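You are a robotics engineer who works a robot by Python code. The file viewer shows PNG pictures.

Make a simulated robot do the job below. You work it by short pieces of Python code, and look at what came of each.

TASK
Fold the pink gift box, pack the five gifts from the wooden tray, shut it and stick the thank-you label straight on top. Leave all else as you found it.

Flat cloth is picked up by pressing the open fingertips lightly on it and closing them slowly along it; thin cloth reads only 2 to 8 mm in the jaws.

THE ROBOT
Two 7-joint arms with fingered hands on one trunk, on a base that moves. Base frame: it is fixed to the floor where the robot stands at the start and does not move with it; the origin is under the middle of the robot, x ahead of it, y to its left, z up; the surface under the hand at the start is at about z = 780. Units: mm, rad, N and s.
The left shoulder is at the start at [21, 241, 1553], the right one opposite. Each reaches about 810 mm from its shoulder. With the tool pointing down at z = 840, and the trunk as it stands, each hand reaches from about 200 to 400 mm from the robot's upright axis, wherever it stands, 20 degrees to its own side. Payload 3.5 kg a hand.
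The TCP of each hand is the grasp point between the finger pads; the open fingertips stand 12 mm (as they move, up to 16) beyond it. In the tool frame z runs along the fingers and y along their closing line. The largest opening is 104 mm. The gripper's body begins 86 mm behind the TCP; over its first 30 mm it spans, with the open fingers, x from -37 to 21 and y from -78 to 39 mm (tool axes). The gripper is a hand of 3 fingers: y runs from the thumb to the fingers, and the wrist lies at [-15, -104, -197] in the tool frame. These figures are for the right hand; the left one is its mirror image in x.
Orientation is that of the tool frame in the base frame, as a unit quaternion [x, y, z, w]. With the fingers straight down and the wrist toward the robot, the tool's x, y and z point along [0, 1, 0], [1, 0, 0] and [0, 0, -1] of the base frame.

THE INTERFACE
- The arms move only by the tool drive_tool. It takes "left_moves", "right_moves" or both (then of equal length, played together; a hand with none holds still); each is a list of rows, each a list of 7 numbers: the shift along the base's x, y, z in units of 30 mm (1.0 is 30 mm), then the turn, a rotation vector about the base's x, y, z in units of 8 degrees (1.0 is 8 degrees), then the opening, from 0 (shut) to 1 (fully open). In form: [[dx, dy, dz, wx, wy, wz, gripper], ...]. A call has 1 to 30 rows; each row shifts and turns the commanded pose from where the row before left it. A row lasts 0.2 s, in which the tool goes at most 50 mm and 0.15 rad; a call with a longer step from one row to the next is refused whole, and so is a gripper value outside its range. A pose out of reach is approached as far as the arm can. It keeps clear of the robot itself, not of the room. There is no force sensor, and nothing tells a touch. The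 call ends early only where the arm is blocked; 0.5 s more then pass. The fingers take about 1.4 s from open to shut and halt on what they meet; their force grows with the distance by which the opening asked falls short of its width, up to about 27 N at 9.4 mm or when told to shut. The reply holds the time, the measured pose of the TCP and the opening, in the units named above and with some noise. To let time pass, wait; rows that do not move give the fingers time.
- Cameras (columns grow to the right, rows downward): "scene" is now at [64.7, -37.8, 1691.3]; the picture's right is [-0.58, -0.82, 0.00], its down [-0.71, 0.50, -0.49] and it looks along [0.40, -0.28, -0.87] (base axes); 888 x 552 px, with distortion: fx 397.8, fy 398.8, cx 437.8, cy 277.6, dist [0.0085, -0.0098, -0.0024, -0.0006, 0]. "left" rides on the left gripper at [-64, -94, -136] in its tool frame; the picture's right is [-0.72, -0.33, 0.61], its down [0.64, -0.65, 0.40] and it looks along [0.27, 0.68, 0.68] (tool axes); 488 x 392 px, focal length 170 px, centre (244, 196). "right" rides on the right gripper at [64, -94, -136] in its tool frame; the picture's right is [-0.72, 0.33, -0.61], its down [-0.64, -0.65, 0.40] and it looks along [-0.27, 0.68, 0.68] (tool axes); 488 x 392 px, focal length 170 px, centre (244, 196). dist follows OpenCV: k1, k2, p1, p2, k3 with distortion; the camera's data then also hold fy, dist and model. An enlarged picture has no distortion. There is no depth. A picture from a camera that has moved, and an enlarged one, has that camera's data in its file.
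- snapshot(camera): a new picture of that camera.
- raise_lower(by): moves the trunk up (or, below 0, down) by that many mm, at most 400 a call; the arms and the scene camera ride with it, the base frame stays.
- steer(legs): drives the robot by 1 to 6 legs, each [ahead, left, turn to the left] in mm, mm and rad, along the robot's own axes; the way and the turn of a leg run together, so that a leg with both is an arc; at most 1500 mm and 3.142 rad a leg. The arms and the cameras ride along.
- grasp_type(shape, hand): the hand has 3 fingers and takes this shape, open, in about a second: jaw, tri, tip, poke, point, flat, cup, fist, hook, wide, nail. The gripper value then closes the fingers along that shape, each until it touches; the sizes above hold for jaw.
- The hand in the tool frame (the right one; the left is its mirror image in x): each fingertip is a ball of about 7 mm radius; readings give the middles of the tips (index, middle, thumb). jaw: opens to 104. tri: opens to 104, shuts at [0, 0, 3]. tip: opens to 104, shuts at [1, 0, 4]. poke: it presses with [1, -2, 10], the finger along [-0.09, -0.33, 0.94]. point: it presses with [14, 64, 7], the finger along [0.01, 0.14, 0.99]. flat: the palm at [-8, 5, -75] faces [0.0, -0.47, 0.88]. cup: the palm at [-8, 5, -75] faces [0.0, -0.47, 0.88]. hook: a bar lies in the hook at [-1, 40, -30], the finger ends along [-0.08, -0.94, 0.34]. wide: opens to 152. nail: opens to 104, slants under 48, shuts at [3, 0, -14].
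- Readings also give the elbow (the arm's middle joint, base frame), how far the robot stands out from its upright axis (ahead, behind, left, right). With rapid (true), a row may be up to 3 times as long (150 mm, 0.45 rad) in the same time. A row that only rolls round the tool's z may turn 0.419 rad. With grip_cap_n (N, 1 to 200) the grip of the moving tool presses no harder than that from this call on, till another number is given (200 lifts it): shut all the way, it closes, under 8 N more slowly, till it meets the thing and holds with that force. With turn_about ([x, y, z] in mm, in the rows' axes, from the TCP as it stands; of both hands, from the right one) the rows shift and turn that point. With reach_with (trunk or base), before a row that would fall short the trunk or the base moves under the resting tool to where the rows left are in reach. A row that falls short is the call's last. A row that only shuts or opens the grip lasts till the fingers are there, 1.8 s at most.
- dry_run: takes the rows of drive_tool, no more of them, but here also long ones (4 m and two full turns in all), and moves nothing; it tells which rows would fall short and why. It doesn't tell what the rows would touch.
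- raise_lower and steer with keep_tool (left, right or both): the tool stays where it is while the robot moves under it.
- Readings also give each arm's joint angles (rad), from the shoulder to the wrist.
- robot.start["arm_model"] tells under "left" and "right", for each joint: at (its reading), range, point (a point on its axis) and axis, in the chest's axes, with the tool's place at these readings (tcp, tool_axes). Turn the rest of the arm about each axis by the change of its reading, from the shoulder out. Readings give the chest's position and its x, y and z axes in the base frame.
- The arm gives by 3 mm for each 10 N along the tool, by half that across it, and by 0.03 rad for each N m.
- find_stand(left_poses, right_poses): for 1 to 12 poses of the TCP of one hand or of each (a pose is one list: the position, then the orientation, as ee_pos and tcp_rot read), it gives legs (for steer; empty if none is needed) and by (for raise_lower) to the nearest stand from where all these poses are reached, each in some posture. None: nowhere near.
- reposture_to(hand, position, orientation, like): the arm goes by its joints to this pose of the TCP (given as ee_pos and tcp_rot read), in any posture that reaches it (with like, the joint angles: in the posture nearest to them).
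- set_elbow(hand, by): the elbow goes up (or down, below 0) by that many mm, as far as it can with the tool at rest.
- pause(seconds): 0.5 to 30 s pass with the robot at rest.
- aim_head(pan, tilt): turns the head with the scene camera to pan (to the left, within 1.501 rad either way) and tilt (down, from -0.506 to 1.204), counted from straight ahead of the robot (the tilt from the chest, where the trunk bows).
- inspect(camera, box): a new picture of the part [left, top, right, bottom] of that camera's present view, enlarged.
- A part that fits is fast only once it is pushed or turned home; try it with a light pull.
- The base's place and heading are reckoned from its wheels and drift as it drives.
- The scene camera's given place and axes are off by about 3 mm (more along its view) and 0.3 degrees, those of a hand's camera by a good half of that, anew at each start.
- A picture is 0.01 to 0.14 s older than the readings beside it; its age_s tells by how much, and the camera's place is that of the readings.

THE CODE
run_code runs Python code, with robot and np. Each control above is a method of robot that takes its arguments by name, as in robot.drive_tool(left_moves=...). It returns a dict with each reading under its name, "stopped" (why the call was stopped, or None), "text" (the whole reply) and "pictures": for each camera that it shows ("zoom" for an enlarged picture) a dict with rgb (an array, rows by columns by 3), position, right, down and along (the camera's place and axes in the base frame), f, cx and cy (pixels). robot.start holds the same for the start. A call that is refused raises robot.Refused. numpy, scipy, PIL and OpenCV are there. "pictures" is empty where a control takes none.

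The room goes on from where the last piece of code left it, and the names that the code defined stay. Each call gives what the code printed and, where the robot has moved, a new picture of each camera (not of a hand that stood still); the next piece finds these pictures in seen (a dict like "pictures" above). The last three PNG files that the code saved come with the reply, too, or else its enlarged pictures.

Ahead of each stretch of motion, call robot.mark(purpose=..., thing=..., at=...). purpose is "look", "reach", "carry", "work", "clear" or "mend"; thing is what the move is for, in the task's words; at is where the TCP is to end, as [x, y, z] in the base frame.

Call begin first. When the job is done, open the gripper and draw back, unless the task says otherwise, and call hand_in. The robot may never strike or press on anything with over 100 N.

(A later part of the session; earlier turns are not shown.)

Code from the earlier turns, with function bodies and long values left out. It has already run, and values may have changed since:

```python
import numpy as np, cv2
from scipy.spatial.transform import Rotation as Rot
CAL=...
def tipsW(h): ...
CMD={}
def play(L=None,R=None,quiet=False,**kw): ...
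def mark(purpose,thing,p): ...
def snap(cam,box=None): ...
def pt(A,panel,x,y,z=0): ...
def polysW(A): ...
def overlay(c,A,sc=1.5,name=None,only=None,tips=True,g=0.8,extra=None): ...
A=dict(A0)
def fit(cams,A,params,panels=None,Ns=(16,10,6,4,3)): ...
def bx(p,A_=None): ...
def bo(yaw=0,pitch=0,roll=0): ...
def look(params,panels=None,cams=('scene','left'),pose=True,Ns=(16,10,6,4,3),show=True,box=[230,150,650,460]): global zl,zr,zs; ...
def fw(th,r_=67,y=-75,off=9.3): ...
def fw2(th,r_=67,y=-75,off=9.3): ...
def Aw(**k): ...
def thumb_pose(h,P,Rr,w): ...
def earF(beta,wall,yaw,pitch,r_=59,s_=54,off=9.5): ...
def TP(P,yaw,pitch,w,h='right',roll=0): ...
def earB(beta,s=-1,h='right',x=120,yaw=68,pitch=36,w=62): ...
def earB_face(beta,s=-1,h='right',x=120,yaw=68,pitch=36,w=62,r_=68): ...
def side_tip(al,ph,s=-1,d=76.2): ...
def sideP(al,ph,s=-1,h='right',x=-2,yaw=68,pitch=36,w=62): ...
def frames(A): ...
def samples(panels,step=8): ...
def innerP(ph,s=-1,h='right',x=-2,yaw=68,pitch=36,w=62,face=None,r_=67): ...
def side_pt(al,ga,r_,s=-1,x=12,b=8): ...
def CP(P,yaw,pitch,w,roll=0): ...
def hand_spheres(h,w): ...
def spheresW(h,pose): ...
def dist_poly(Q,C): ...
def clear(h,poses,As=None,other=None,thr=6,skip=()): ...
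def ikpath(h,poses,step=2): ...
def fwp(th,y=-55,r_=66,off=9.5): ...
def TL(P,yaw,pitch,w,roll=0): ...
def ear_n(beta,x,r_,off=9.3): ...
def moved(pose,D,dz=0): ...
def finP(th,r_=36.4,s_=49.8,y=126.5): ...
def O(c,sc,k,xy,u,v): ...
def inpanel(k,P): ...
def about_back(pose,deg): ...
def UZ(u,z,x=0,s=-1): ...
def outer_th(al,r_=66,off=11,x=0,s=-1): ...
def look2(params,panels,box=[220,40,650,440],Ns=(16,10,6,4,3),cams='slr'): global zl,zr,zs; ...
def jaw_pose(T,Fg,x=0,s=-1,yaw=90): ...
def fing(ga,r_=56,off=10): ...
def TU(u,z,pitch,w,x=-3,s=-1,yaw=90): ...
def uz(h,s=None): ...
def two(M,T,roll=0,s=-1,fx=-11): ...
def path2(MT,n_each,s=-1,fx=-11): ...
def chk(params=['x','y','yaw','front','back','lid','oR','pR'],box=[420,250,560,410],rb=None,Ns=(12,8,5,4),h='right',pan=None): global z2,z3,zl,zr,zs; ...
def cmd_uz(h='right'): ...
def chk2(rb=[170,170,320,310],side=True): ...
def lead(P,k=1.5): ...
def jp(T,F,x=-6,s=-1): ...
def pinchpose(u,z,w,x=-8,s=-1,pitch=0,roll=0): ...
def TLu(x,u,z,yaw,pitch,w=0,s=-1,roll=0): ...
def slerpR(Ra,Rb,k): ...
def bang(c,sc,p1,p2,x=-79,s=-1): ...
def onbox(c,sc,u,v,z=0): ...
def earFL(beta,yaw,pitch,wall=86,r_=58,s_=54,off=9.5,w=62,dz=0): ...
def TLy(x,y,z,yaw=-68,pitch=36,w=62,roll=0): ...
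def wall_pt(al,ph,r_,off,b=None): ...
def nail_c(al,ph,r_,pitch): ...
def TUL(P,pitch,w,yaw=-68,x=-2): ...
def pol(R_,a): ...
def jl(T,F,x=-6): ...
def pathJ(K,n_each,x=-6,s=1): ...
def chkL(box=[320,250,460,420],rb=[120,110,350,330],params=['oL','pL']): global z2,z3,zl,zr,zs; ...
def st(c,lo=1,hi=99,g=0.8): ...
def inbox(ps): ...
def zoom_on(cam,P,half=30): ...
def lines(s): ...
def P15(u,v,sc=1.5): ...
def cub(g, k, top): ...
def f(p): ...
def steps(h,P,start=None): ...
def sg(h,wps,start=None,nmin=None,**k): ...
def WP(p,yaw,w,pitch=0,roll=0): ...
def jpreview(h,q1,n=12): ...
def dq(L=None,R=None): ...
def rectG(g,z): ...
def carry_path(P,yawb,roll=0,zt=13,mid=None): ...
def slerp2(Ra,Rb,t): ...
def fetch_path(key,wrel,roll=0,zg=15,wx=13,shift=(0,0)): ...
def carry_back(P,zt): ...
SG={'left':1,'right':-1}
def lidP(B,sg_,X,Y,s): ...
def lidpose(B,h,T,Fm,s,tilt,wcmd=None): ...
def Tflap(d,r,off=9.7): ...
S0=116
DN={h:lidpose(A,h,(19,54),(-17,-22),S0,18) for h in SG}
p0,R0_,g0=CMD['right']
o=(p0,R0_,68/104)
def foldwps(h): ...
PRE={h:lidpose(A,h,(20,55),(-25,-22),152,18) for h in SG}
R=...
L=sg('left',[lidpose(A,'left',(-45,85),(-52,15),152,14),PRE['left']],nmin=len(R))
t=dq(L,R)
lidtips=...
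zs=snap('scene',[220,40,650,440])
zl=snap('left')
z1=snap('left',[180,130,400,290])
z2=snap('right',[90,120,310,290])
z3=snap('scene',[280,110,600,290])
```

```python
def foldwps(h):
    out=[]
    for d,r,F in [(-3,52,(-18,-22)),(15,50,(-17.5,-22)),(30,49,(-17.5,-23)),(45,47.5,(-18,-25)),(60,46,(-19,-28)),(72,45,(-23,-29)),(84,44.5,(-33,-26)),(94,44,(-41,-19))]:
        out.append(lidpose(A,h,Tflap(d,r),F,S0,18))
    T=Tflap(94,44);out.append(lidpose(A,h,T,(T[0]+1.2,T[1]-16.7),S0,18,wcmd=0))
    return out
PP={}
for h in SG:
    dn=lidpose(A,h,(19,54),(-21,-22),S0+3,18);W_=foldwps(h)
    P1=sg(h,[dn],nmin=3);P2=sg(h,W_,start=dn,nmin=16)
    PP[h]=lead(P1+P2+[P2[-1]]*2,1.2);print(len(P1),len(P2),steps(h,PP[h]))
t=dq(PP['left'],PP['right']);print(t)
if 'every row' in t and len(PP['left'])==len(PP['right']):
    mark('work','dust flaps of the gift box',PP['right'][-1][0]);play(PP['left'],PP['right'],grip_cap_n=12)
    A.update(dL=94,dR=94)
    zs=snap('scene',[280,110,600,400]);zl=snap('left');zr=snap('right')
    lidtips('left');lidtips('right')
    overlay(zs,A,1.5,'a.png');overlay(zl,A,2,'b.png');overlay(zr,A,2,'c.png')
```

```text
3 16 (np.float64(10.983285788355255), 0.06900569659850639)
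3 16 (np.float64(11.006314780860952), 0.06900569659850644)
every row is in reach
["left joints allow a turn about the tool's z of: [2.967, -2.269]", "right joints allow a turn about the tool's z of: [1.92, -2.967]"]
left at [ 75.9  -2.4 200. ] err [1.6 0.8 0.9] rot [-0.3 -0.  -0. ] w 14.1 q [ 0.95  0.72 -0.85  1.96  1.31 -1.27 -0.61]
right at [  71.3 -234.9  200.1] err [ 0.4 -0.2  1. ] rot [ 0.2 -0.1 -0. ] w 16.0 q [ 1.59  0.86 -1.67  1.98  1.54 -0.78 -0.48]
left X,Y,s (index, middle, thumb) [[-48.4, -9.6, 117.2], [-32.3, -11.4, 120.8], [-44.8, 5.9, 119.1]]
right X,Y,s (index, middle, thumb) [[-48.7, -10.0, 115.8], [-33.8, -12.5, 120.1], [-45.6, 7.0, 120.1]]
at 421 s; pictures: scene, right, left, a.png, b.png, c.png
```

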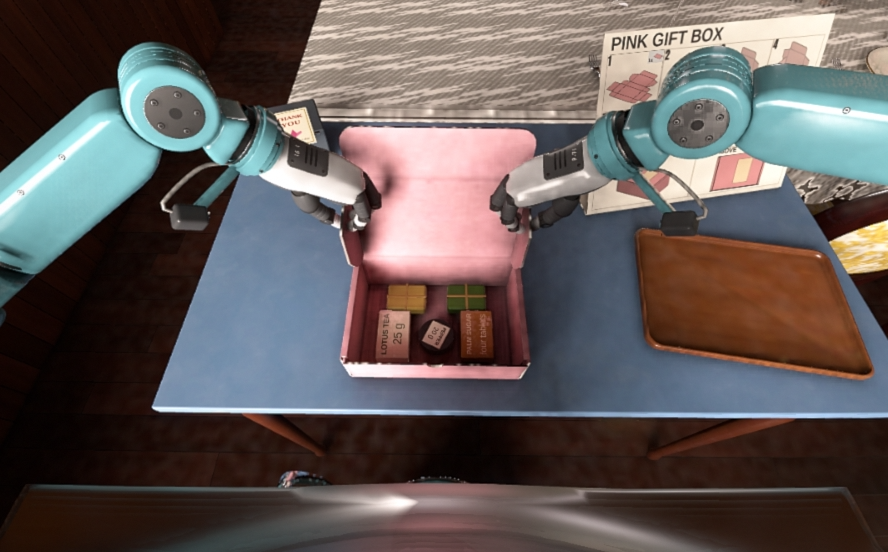

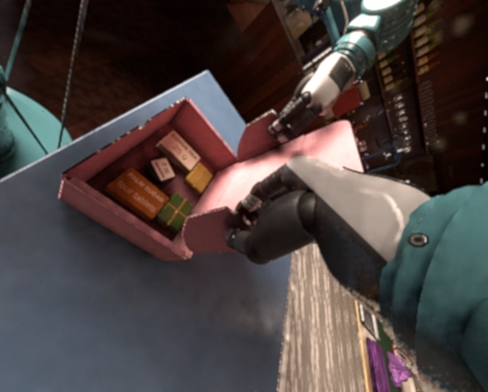

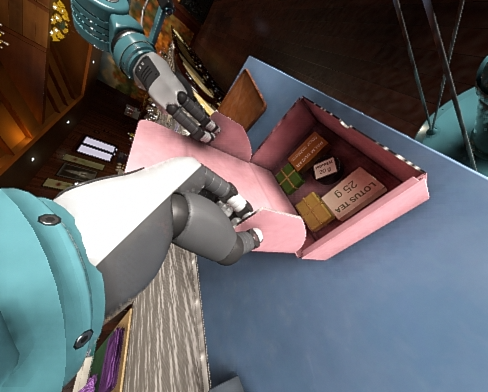

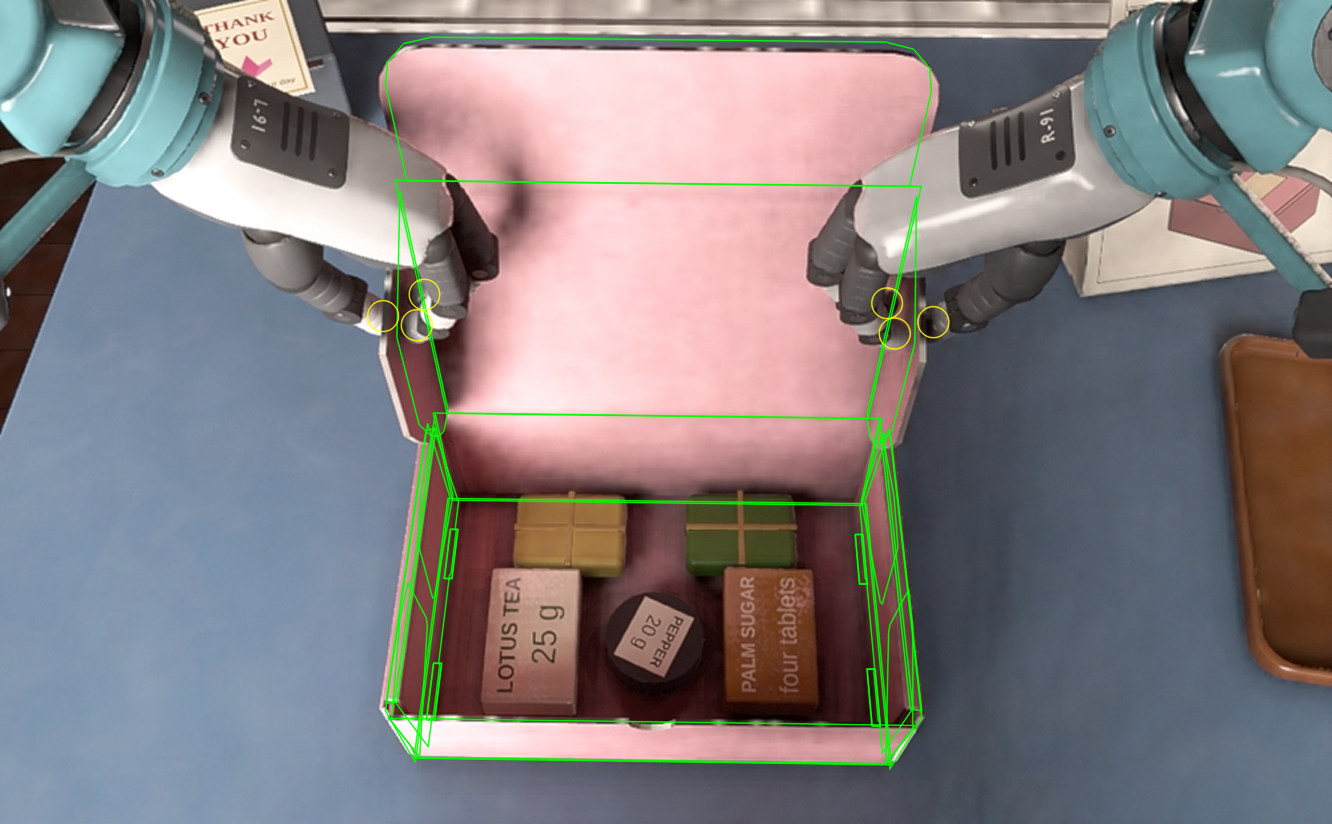

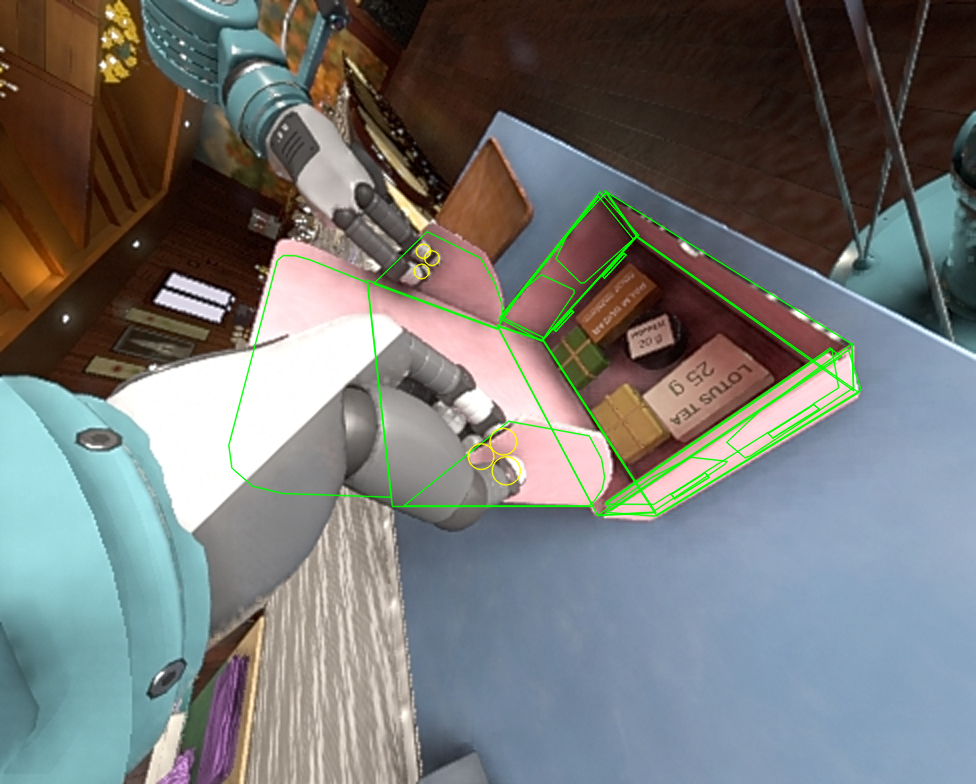

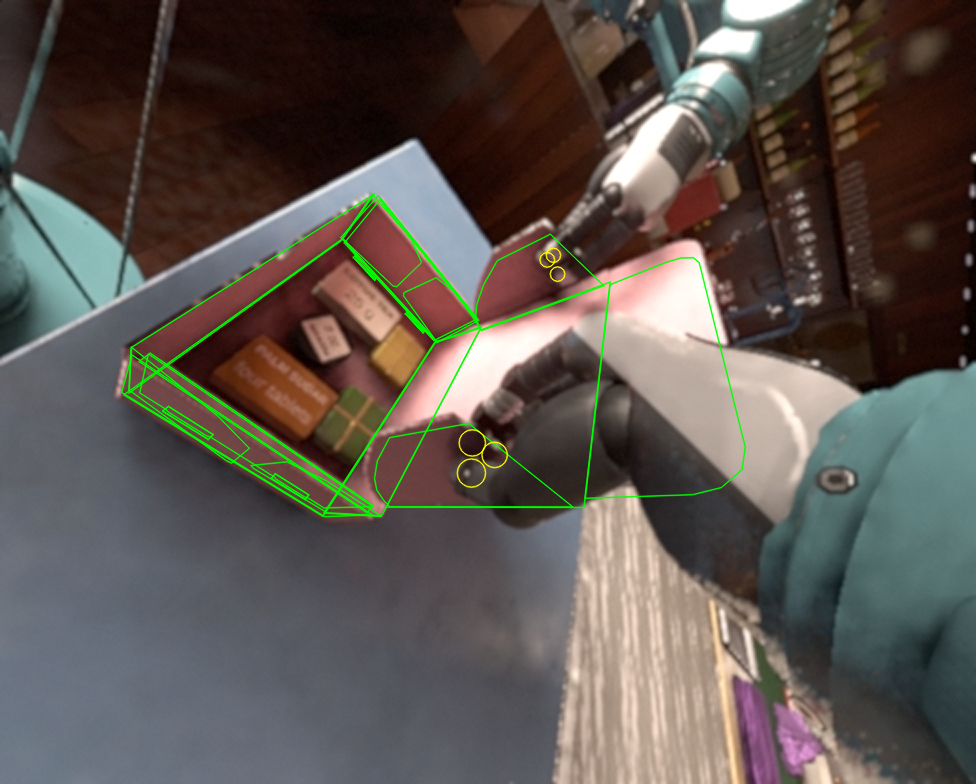

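```python
r=robot.snapshot(camera='scene');print({k:v for k,v in r.items() if 'width' in k or 'tips' in k})
zs=snap('scene',[280,110,600,400]);zl=snap('left');zr=snap('right')
z1=snap('scene',[310,180,400,280]);z2=snap('scene',[480,180,570,280]);z3=snap('left',[200,170,330,280])
A.update(dL=88,dR=90,lid=4.5)
fit([zs,zl],A,['x','y','yaw','back','lid','dL','dR'],['base','front','back','lid','tuck','dL','dR','oL','oR'],Ns=(8,5,4))
lidtips('left');lidtips('right')
overlay(z1,A,1.5,'a.png');overlay(z2,A,1.5,'b.png');overlay(z3,None,2,'c.png')
```

```text
{}
{'x': 13.6, 'y': -116.2, 'yaw': -1.3, 'back': 84.3, 'lid': 1.0, 'dL': 89.2, 'dR': 91.8} n [243, 363] rms 0.55
left X,Y,s (index, middle, thumb) [[-43.2, -11.0, 118.0], [-27.0, -12.6, 121.3], [-39.7, 4.5, 119.8]]
right X,Y,s (index, middle, thumb) [[-41.8, -8.6, 116.7], [-26.8, -11.2, 120.8], [-38.5, 8.4, 121.0]]
at 421 s; pictures: a.png, b.png, c.png
```

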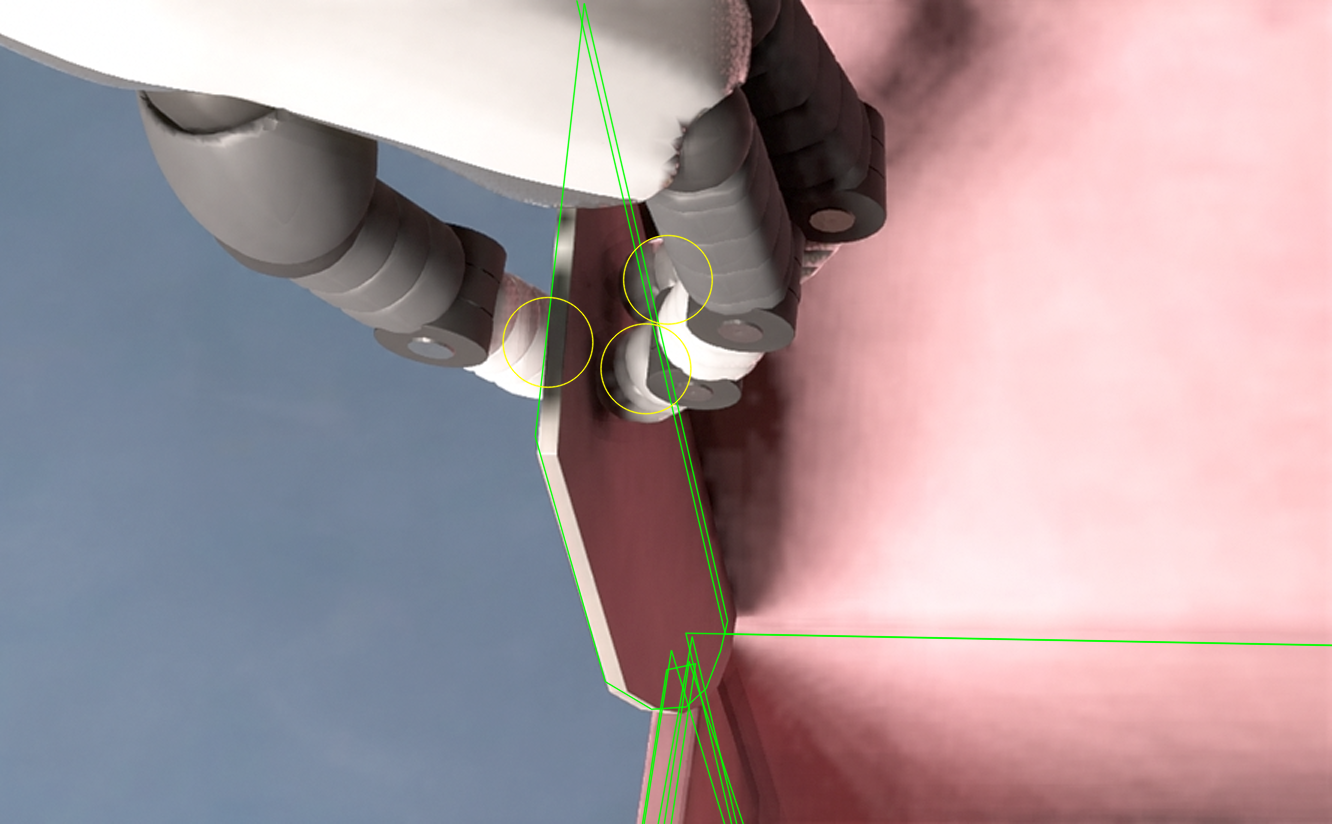

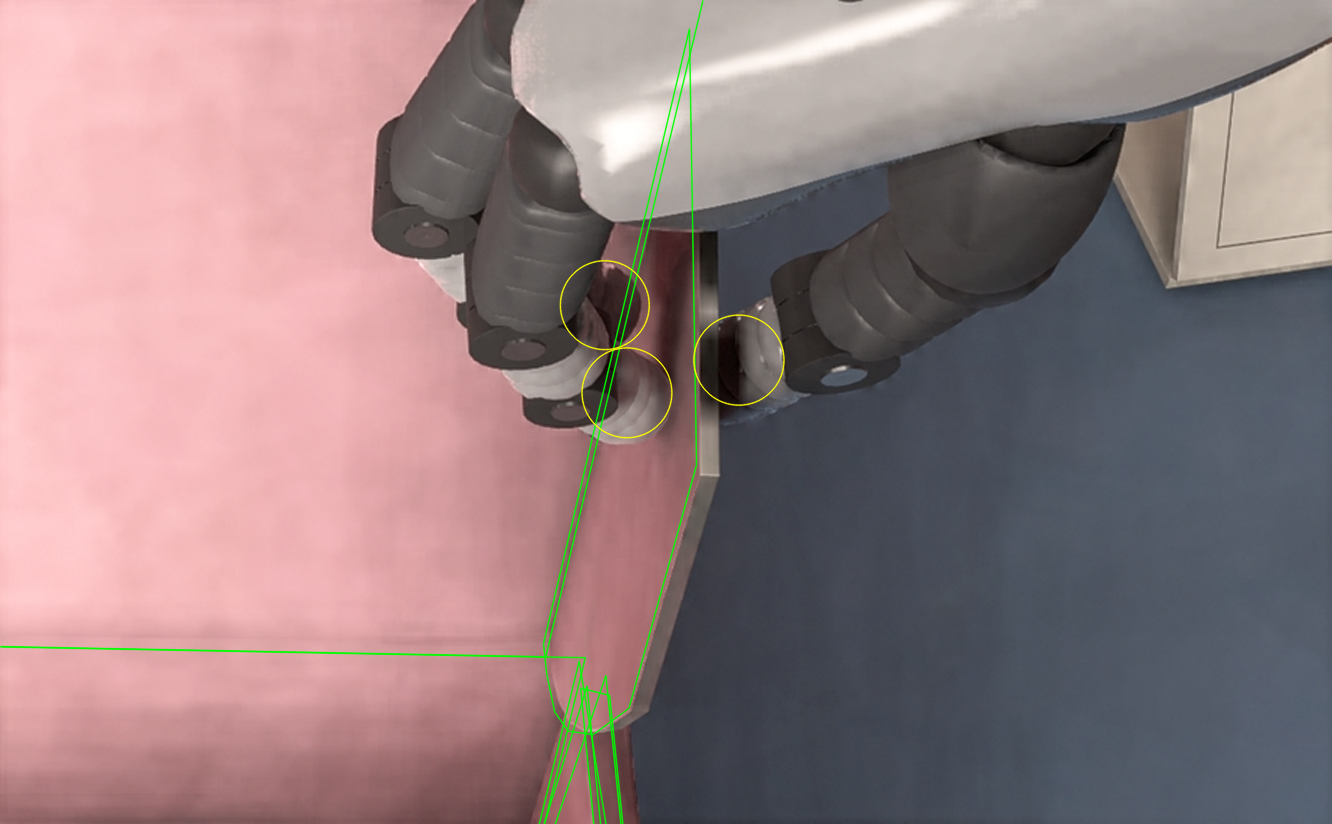

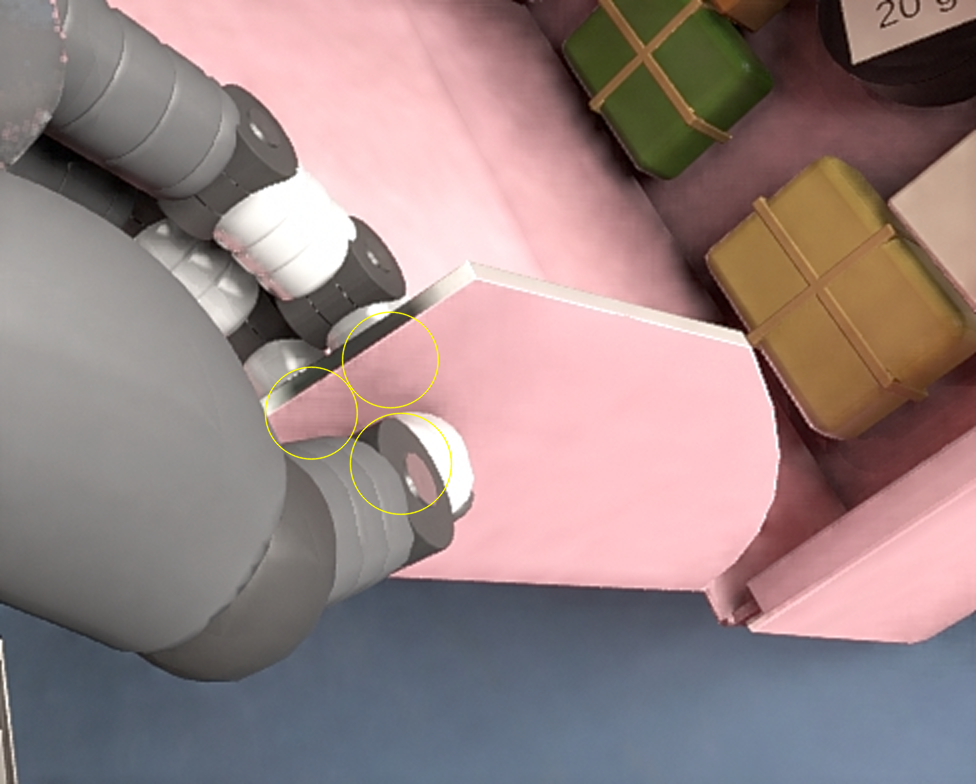

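```python
A0=dict(A);L0=frames(A0)['lid'];L0i=np.linalg.inv(L0)
def lowered(h,phi,back,piv,inw):
    B=Aw(back=back,lid=180-back-phi);T=frames(B)['lid']@L0i;p,Rm,g=C0[h]
    ey=L0[:3,1];p=p-SG[h]*inw*ey;c=p+3*Rm[:,2]
    Rp=Rot.from_rotvec(np.radians(piv)*ey).as_matrix();p=c+Rp@(p-c);Rm=Rp@Rm
    return (T[:3,:3]@p+T[:3,3],T[:3,:3]@Rm,0.0),dict(B,dL=95,dR=95)
C0=dict(CMD);phi0=180-A0['back']-A0['lid']
ts=np.linspace(0,1,16)[1:];ts=0.5*ts+0.5*(3*ts**2-2*ts**3)
for h in SG:
    out=[lowered(h,phi0+t*(34-phi0),A0['back']+min(1,t*2.5)*(89-A0['back']),10*t,3*min(1,(i+1)/3)) for i,t in enumerate(ts)]
    PP[h]=[x[0] for x in out];As=[x[1] for x in out]
    print(h,inbox(PP[h][-1]),steps(h,PP[h]));clear(h,PP[h],As=As,thr=8,skip=('dL','dR'));ikpath(h,PP[h])
    n,C,r_=spheresW(h,PP[h][-1]);print({k:c.round().tolist() for k,c in zip(n,C) if k in('wrist','cam')})
print(dq(PP['left'],PP['right']))
```

```text
left ([-39.0, 111.4, 110.9], [np.float64(-86.8), np.float64(3.2), np.float64(62.7)], 0.0) (np.float64(11.646936410412238), 0.07362757274680516)
clear left 15 {}
ik left max err 0.0 q end [-0.14  0.82 -0.73  2.34 -0.34 -0.45 -0.45] elbow [-356.  328.  237.]
{'wrist': [-195.0, 100.0, 209.0], 'cam': [-184.0, 93.0, 112.0]}
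right ([-38.2, -114.1, 112.5], [np.float64(87.4), np.float64(2.5), np.float64(-62.7)], 0.0) (np.float64(11.620580092384497), 0.07362757274680513)
clear right 15 {}
ik right max err 0.0 q end [ 0.66  0.97 -1.67  2.36 -0.79 -0.86  0.29] elbow [-228. -594.  290.]
{'wrist': [-202.0, -326.0, 211.0], 'cam': [-191.0, -321.0, 115.0]}
every row is in reach
at 421 s; pictures: scene
```

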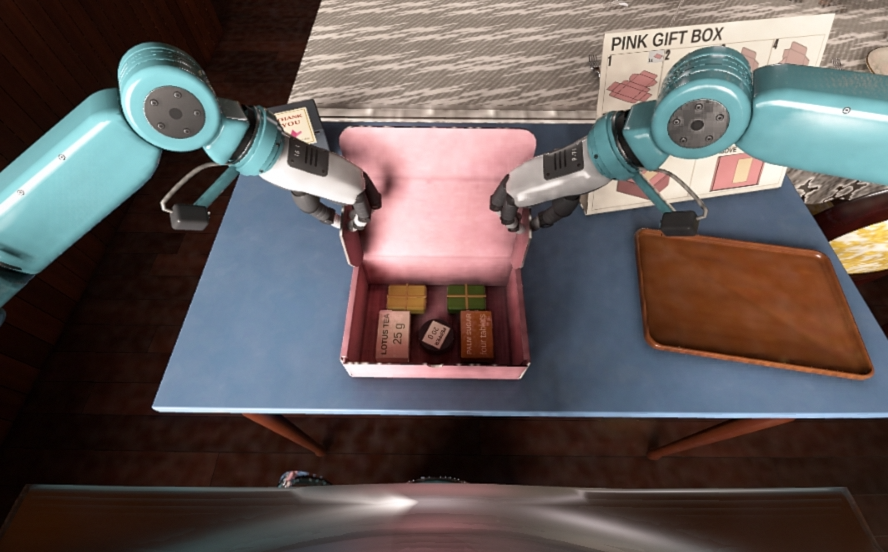

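```python
mark('work','lid of the gift box',PP['right'][-1][0]);play(PP['left'],PP['right'])
A.update(As[-1])
zs=snap('scene',[300,220,580,420]);zl=snap('left');zr=snap('right')
fit([zs,zl,zr],A,['x','y','yaw','back','lid','tuck'],['base','front','back','lid','tuck','oL','oR'],Ns=(12,8,5,4))
lidtips('left');lidtips('right')
overlay(zs,A,1.5,'a.png',only=['lid','tuck','front','base']);overlay(zl,None,2,'b.png');overlay(zr,None,2,'c.png')
```

```text
["left joints allow a turn about the tool's z of: [2.269, -1.047]", "right joints allow a turn about the tool's z of: [2.618, -2.094]"]
left at [-22.3  -3.7 112.3] err [0.7 0.3 1.4] rot [-0.1 -0.1 -0. ] w 5.3 q [-0.1   0.85 -0.78  2.35 -0.4  -0.46 -0.37]
right at [ -27.  -229.8  113. ] err [ 0.1 -0.4  0.5] rot [-0.1 -0.1 -0.1] w 5.3 q [ 0.7   0.98 -1.71  2.36 -0.8  -0.88  0.31]
{'x': 4.9, 'y': -114.8, 'yaw': -1.1, 'back': 82.5, 'lid': 63.7, 'tuck': 1.2} n [179, 244, 257] rms 0.43
left X,Y,s (index, middle, thumb) [[-41.2, -14.5, 117.0], [-25.3, -14.2, 119.1], [-36.9, -0.5, 119.0]]
right X,Y,s (index, middle, thumb) [[-41.4, -8.7, 116.5], [-25.2, -8.6, 119.2], [-37.6, 5.1, 118.4]]
at 425 s; pictures: scene, right, left, a.png, b.png, c.png
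```

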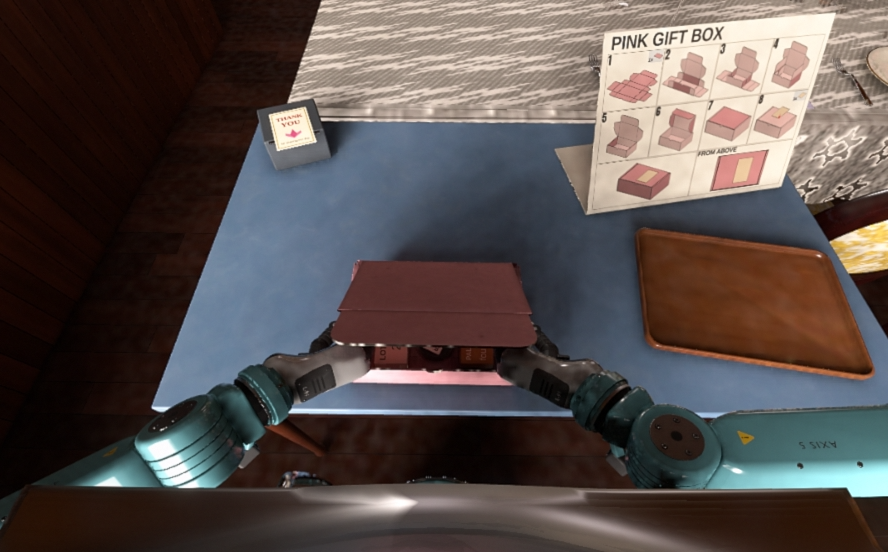

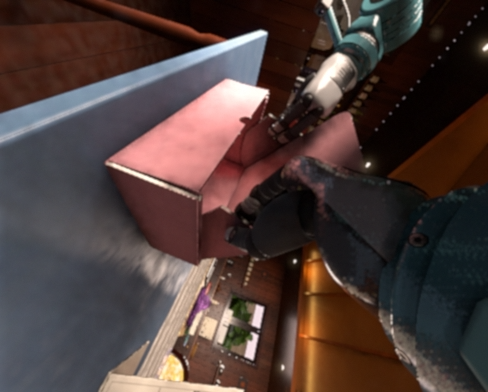

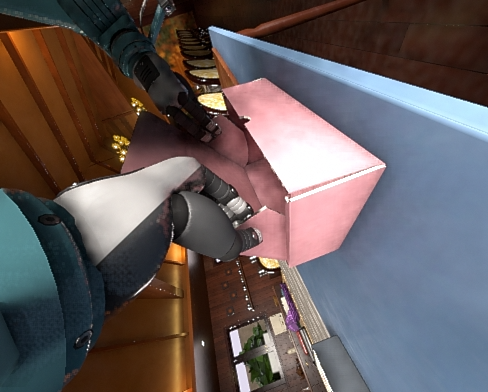

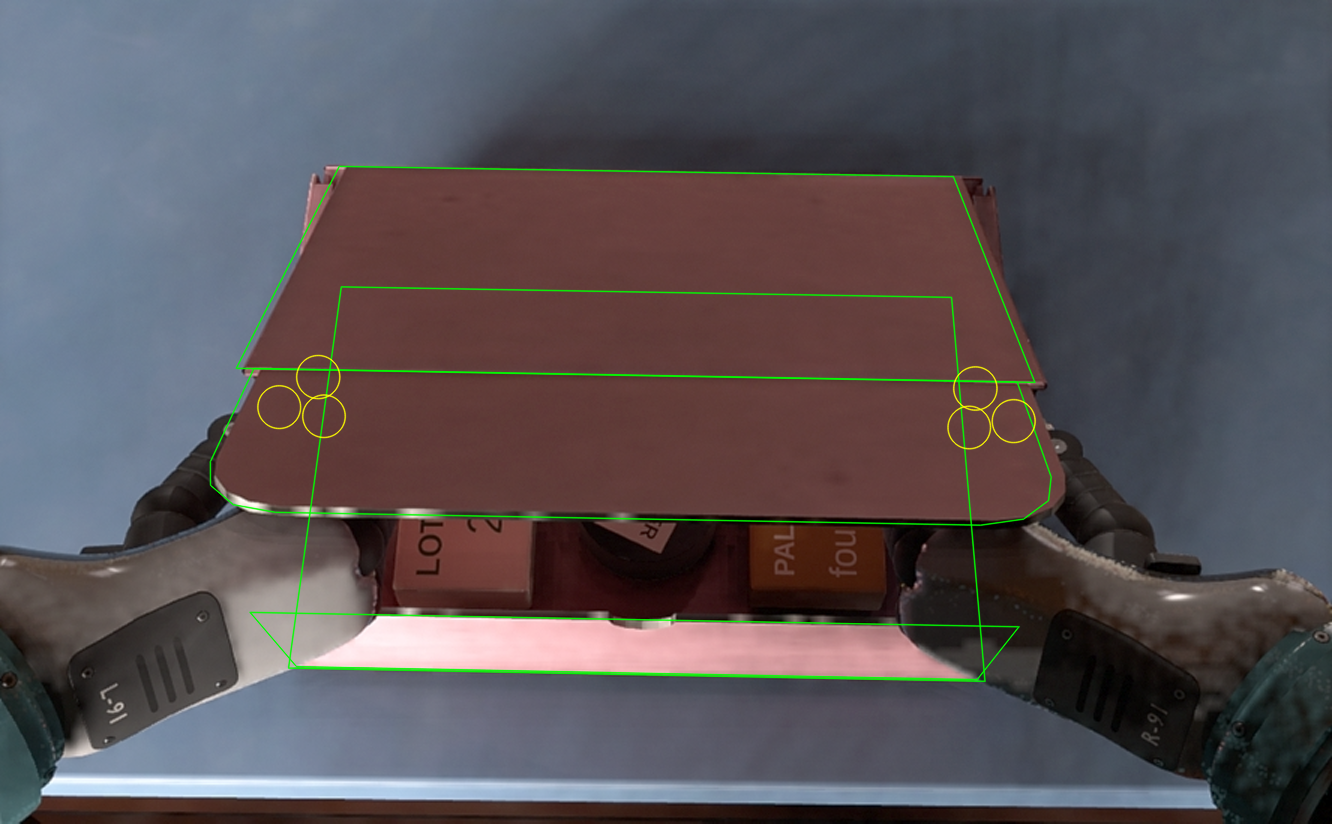

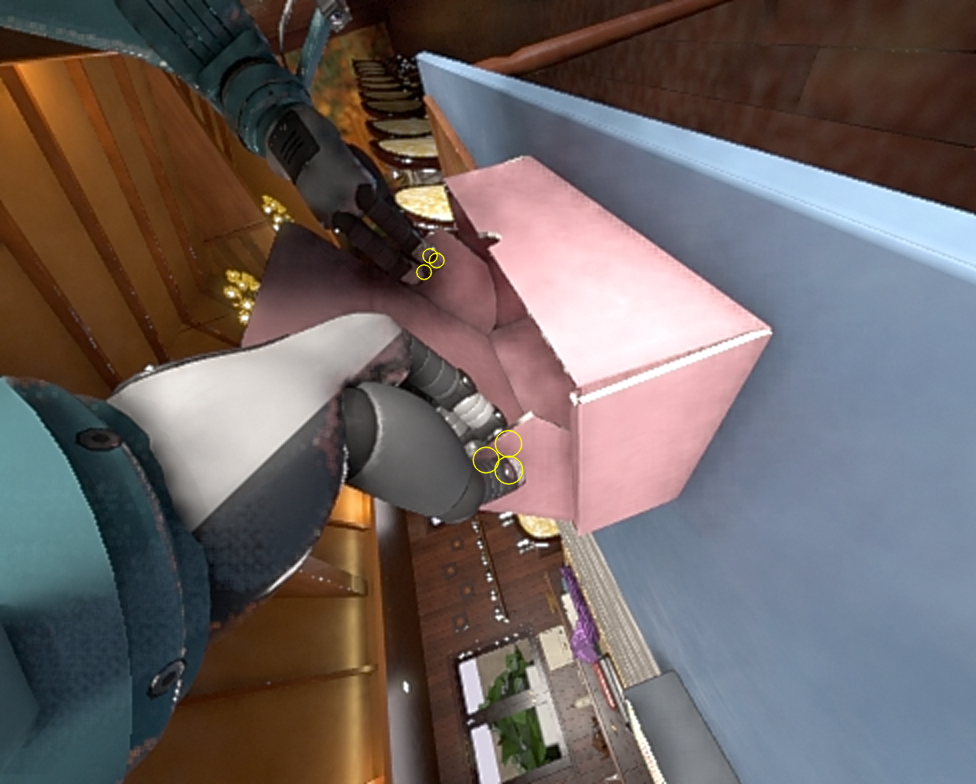

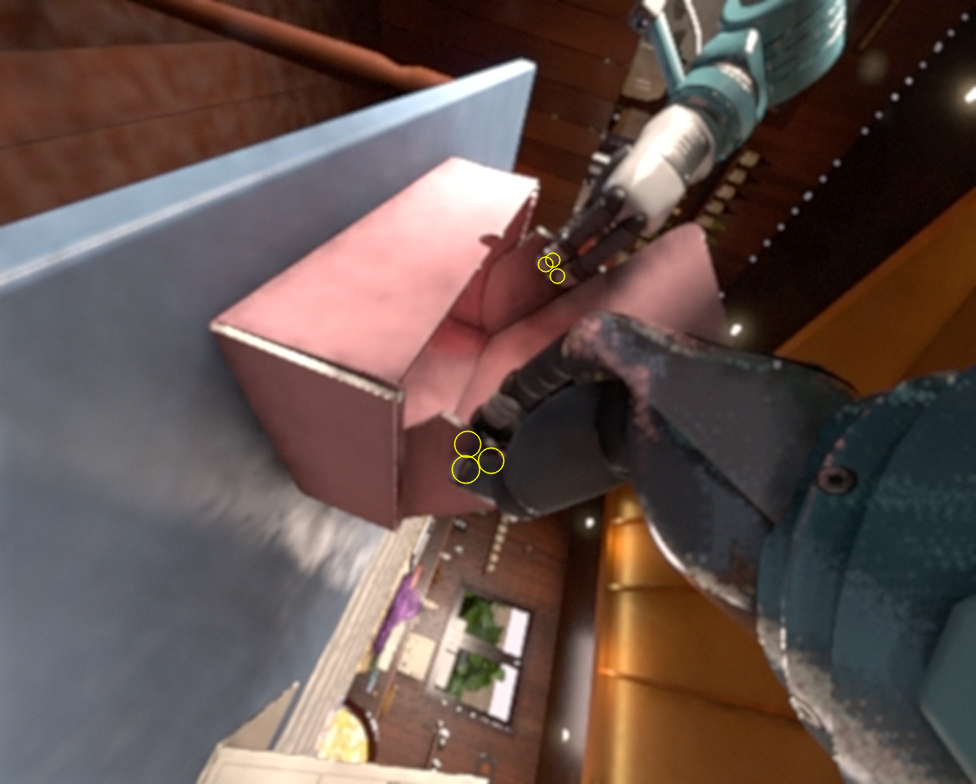

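```python
A.update(y=-116.6,dL=91,dR=91)
def Hxz(B): a=np.radians(B['back']);return np.array([81+78*np.cos(a),78*np.sin(a)])
def backpose(phi,s=55,gap=2.0,lift=0,yI=5,head=-40,zf=62):
    H=Hxz(A);a=np.radians(phi);n=np.array([np.sin(a),np.cos(a)]);c=H+s*np.array([-np.cos(a),np.sin(a)])+(2.7+10.8)*n
    xI=81+2.7+zf/np.tan(np.radians(A['back']))+7+gap
    hd=np.radians(head);ex=np.array([-np.sin(hd),np.cos(hd)]);Fm=np.array([xI,yI])+6*ex
    dh=(Fm[0]-c[0])/np.cos(hd);T=np.array([c[0],Fm[1]-dh*np.sin(hd),c[1]+lift]);dz=zf-c[1]
    return TP(T,head,np.degrees(np.arctan2(dz,dh)),np.hypot(dh,dz)-14.3,'left')
phi=180-A['back']-A['lid'];print(phi)
BP=backpose(phi);print(inbox(BP))
pl,Rl,_=CMD['left'];ey=frames(A)['base'][:3,1]
o1=(pl,Rl,20/104);b1=(pl-46*Rl[:,2]+3*ey,Rl,20/104,18);b2=(pl-50*Rl[:,2]+80*ey+[0,0,8],slerp2(Rl,BP[1],0.15),26/104)
b3=(bx([15,170,175]),slerp2(Rl,BP[1],0.62),50/104);b4=(BP[0]+[12,12,62],BP[1],BP[2]+0.03);b5=(BP[0]+[4,0,14],BP[1],BP[2]+0.02,16)
L=[o1]+sg('left',[b1,b2,b3,b4,b5,(BP[0],BP[1],BP[2],7)],start=o1,v=30,w=0.13)
clear('left',L[2:],thr=8);ikpath('left',L);print(len(L),dq(L,None))
def Eedge(phi,tau,B=None):
    H=Hxz(B or A);a=np.radians(phi);C=H+159.5*np.array([-np.cos(a),np.sin(a)]);ps=np.radians(phi-tau)
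    return C+72*np.array([-np.cos(ps),np.sin(ps)])+2.7*np.array([np.sin(ps),np.cos(ps)])
def ramp(E,roll,up,side,y=-3,w=4):
    """the edge E (x,z) meets the middle finger's side `up` mm above the tip's centre, at tool x = -side"""
    Rm=bo(90,0,roll);p=bx([E[0],y,E[1]])-Rm@np.array([-side,14,4-up]);return (p,Rm,w/104)
def tuckwps(phi):
    return [(ramp(Eedge(phi,t),ro,up,sd),t) for t,ro,up,sd in [(-4,38,20,22),(12,38,20,22),(28,38,20,22),(44,35,19,22),(58,28,17,22),(72,18,13,21.5),(85,8,9,20),(98,-2,4,18.5)]]
for p,t in tuckwps(phi):
    print(t,inbox(p),end=' ');clear('right',[p],As=Aw(tuck=max(t,0)),other=[BP],thr=12)
```

```text
33.83604922442974
([79.9, 30.4, 92.0], [np.float64(-40.0), np.float64(-40.3), np.float64(0.0)], np.float64(74.2))
clear left 21 {'back': (2.0, 'tip', 20), 'lid': (4.1, 'thumb', 20)}
ik left max err 49.1 q end [ 1.49  0.05 -1.81  1.06  1.55 -1.32  0.32] elbow [-27. 107. 394.]
23 left hand would fall short: row 5, 6, 7, 8, 9, 10, 11, 12 (row 5: joint 4 at its end (1 is at the shoulder); short by 33.0 mm and 0.087 rad; another posture of the arm reaches the last pose; with reach_with the
-4 ([-123.7, -17.0, 213.4], [np.float64(90.0), np.float64(-0.0), np.float64(38.0)], 4.0) clear right 1 {'tuck': (2.0, 'dip', 0)}
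12 ([-134.3, -17.0, 196.4], [np.float64(90.0), np.float64(-0.0), np.float64(38.0)], 4.0) clear right 1 {'tuck': (2.0, 'dip', 0)}
28 ([-139.8, -17.0, 177.1], [np.float64(90.0), np.float64(-0.0), np.float64(38.0)], 4.0) clear right 1 {'tuck': (2.9, 'dip', 0)}
44 ([-139.3, -17.0, 156.4], [np.float64(90.0), np.float64(-0.0), np.float64(35.0)], 4.0) clear right 1 {'tuck': (3.5, 'dip', 0)}
58 ([-133.6, -17.0, 138.0], [np.float64(90.0), np.float64(0.0), np.float64(28.0)], 4.0) clear right 1 {'tuck': (3.7, 'dip', 0)}
72 ([-122.8, -17.0, 121.9], [np.float64(90.0), np.float64(-0.0), np.float64(18.0)], 4.0) clear right 1 {'tuck': (3.9, 'dip', 0)}
85 ([-109.1, -17.0, 109.6], [np.float64(90.0), np.float64(-0.0), np.float64(8.0)], 4.0) clear right 1 {'tuck': (4.2, 'tip', 0)}
98 ([-93.6, -17.0, 101.9], [np.float64(90.0), np.float64(-0.0), np.float64(-2.0)], 4.0) clear right 1 {'tuck': (1.2, 'tip', 0)}
at 425 s; pictures: scene
```

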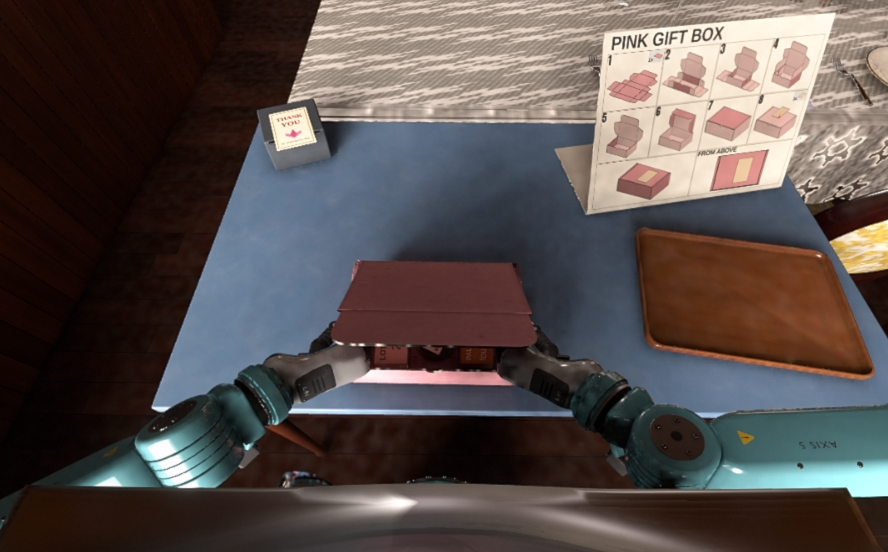

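```python
def tipped(Rm,deg): return Rm@Rot.from_euler('x',deg,degrees=True).as_matrix()
Lf=frames(A)['lid'][:3,:3];nout=0.94*Lf[:,0]+0.34*Lf[:,2]
sgn=1 if (tipped(Rl,10)@[15,-104,-197])[1]>(Rl@[15,-104,-197])[1] else -1;print(sgn)
o1=(pl,Rl,20/104);b1=(pl+42*nout+3*ey,tipped(Rl,sgn*16),20/104,18);b2=(pl+46*nout+78*ey+[0,0,6],slerp2(tipped(Rl,sgn*26),BP[1],0.12),26/104)
b3=(bx([10,185,160]),bo(-72,0,18),50/104);b4=(BP[0]+[10,22,66],slerp2(b3[1],BP[1],0.85),BP[2]+0.02);b5=(BP[0]+[4,0,14],BP[1],BP[2]+0.02,16)
L=[o1]+sg('left',[b1,b2,b3,b4,b5,(BP[0],BP[1],BP[2],7)],start=o1,v=30,w=0.13)
clear('left',L[1:-2],thr=8,skip=('dL',));ikpath('left',L);print(len(L),dq(L,None))
for i in range(7):
    n,C,r_=spheresW('left',L[i]);d=dist_poly(polysW(A)['dL'],C)-r_-1.5;print(i,n[d.argmin()],d.min().round(1),end='; ')
```

```text
-1
clear left 22 {'back': (4.7, 'tip', 21), 'lid': (4.3, 'tip', 21)}
ik left max err 0.0 q end [ 1.1  -0.   -1.06  1.06  0.84 -1.72  0.16] elbow [-63.  94. 304.]
25 every row is in reach
0 thumb 3.3; 1 thumb 3.4; 2 thumb 10.8; 3 tip 14.7; 4 tip 29.5; 5 tip 50.7; 6 tip 47.1;
at 425 s; pictures: scene
```

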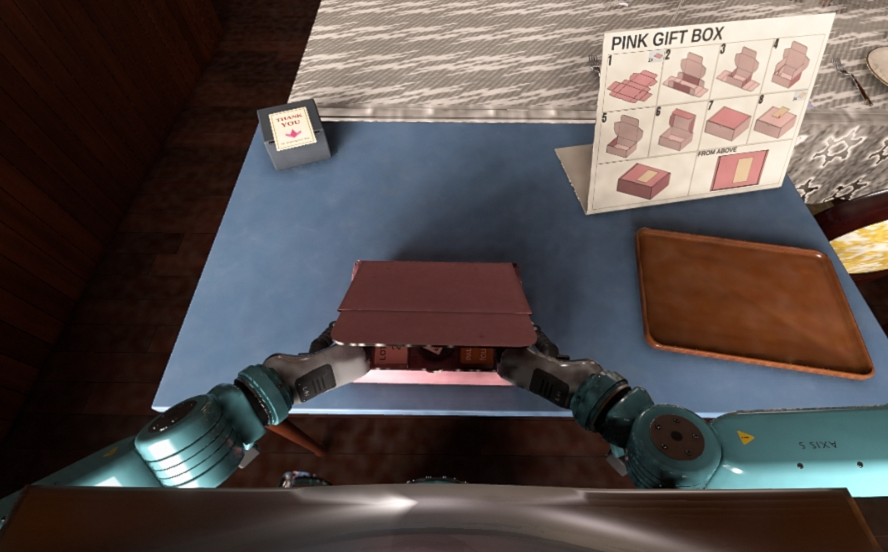

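```python
b4=(BP[0]+[14,22,66],slerp2(b3[1],BP[1],0.85),BP[2]+0.02);b5=(BP[0]+[7,0,14],BP[1],BP[2]+0.02,16)
L=[o1]+sg('left',[b1,b2,b3,b4,b5,(BP[0],BP[1],BP[2]+0.015,7)],start=o1,v=30,w=0.13)
t=dq(L,None);print(t)
if 'every row' in t:
    mark('reach','lid of the gift box',BP[0]);play(L,None)
    zs=snap('scene',[300,200,580,420]);zl=snap('left');zr=snap('right')
    fit([zs,zl,zr],A,['x','y','yaw','back','lid','tuck'],['base','front','back','lid','tuck','oL','oR'],Ns=(8,5,4))
    lidtips('left');uz('left')
    overlay(zs,A,1.5,'a.png',only=['lid','tuck','front','base']);overlay(zl,A,2,'b.png',only=['lid','tuck','back','base']);overlay(zr,A,2,'c.png',only=['lid','tuck','front'])
```

```text
every row is in reach
["left joints allow a turn about the tool's z of: [0.698, -1.222]"]
left at [ 85.2 -87.7  92.4] err [-0.2  0.1  0.4] rot [ 0.1 -0.3 -0.1] w 77.3 q [ 1.18  0.04 -1.22  1.07  0.99 -1.65  0.23]
right at [ -27.2 -230.3  113.4] err [-0.1 -0.9  0.9] rot [-0.1 -0.1 -0.1] w 5.6 q [ 0.7   0.98 -1.71  2.36 -0.8  -0.87  0.32]
{'x': 4.7, 'y': -113.5, 'yaw': -1.6, 'back': 82.6, 'lid': 62.7, 'tuck': 0.4} n [205, 37, 272] rms 0.43
left X,Y,s (index, middle, thumb) [[-7.4, -113.7, -17.7], [-0.7, -101.2, -25.7], [14.0, -66.1, 57.5]]
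left tips tool [[-5.2, 45.2, 4.6], [11.0, 44.7, 3.9], [0.1, -46.2, 2.7]]  box x,u,z [[100.9, -124.0, 59.7], [111.3, -111.5, 60.7], [51.2, -76.4, 120.1]]
at 431 s; pictures: scene, left, a.png, b.png, c.png
```

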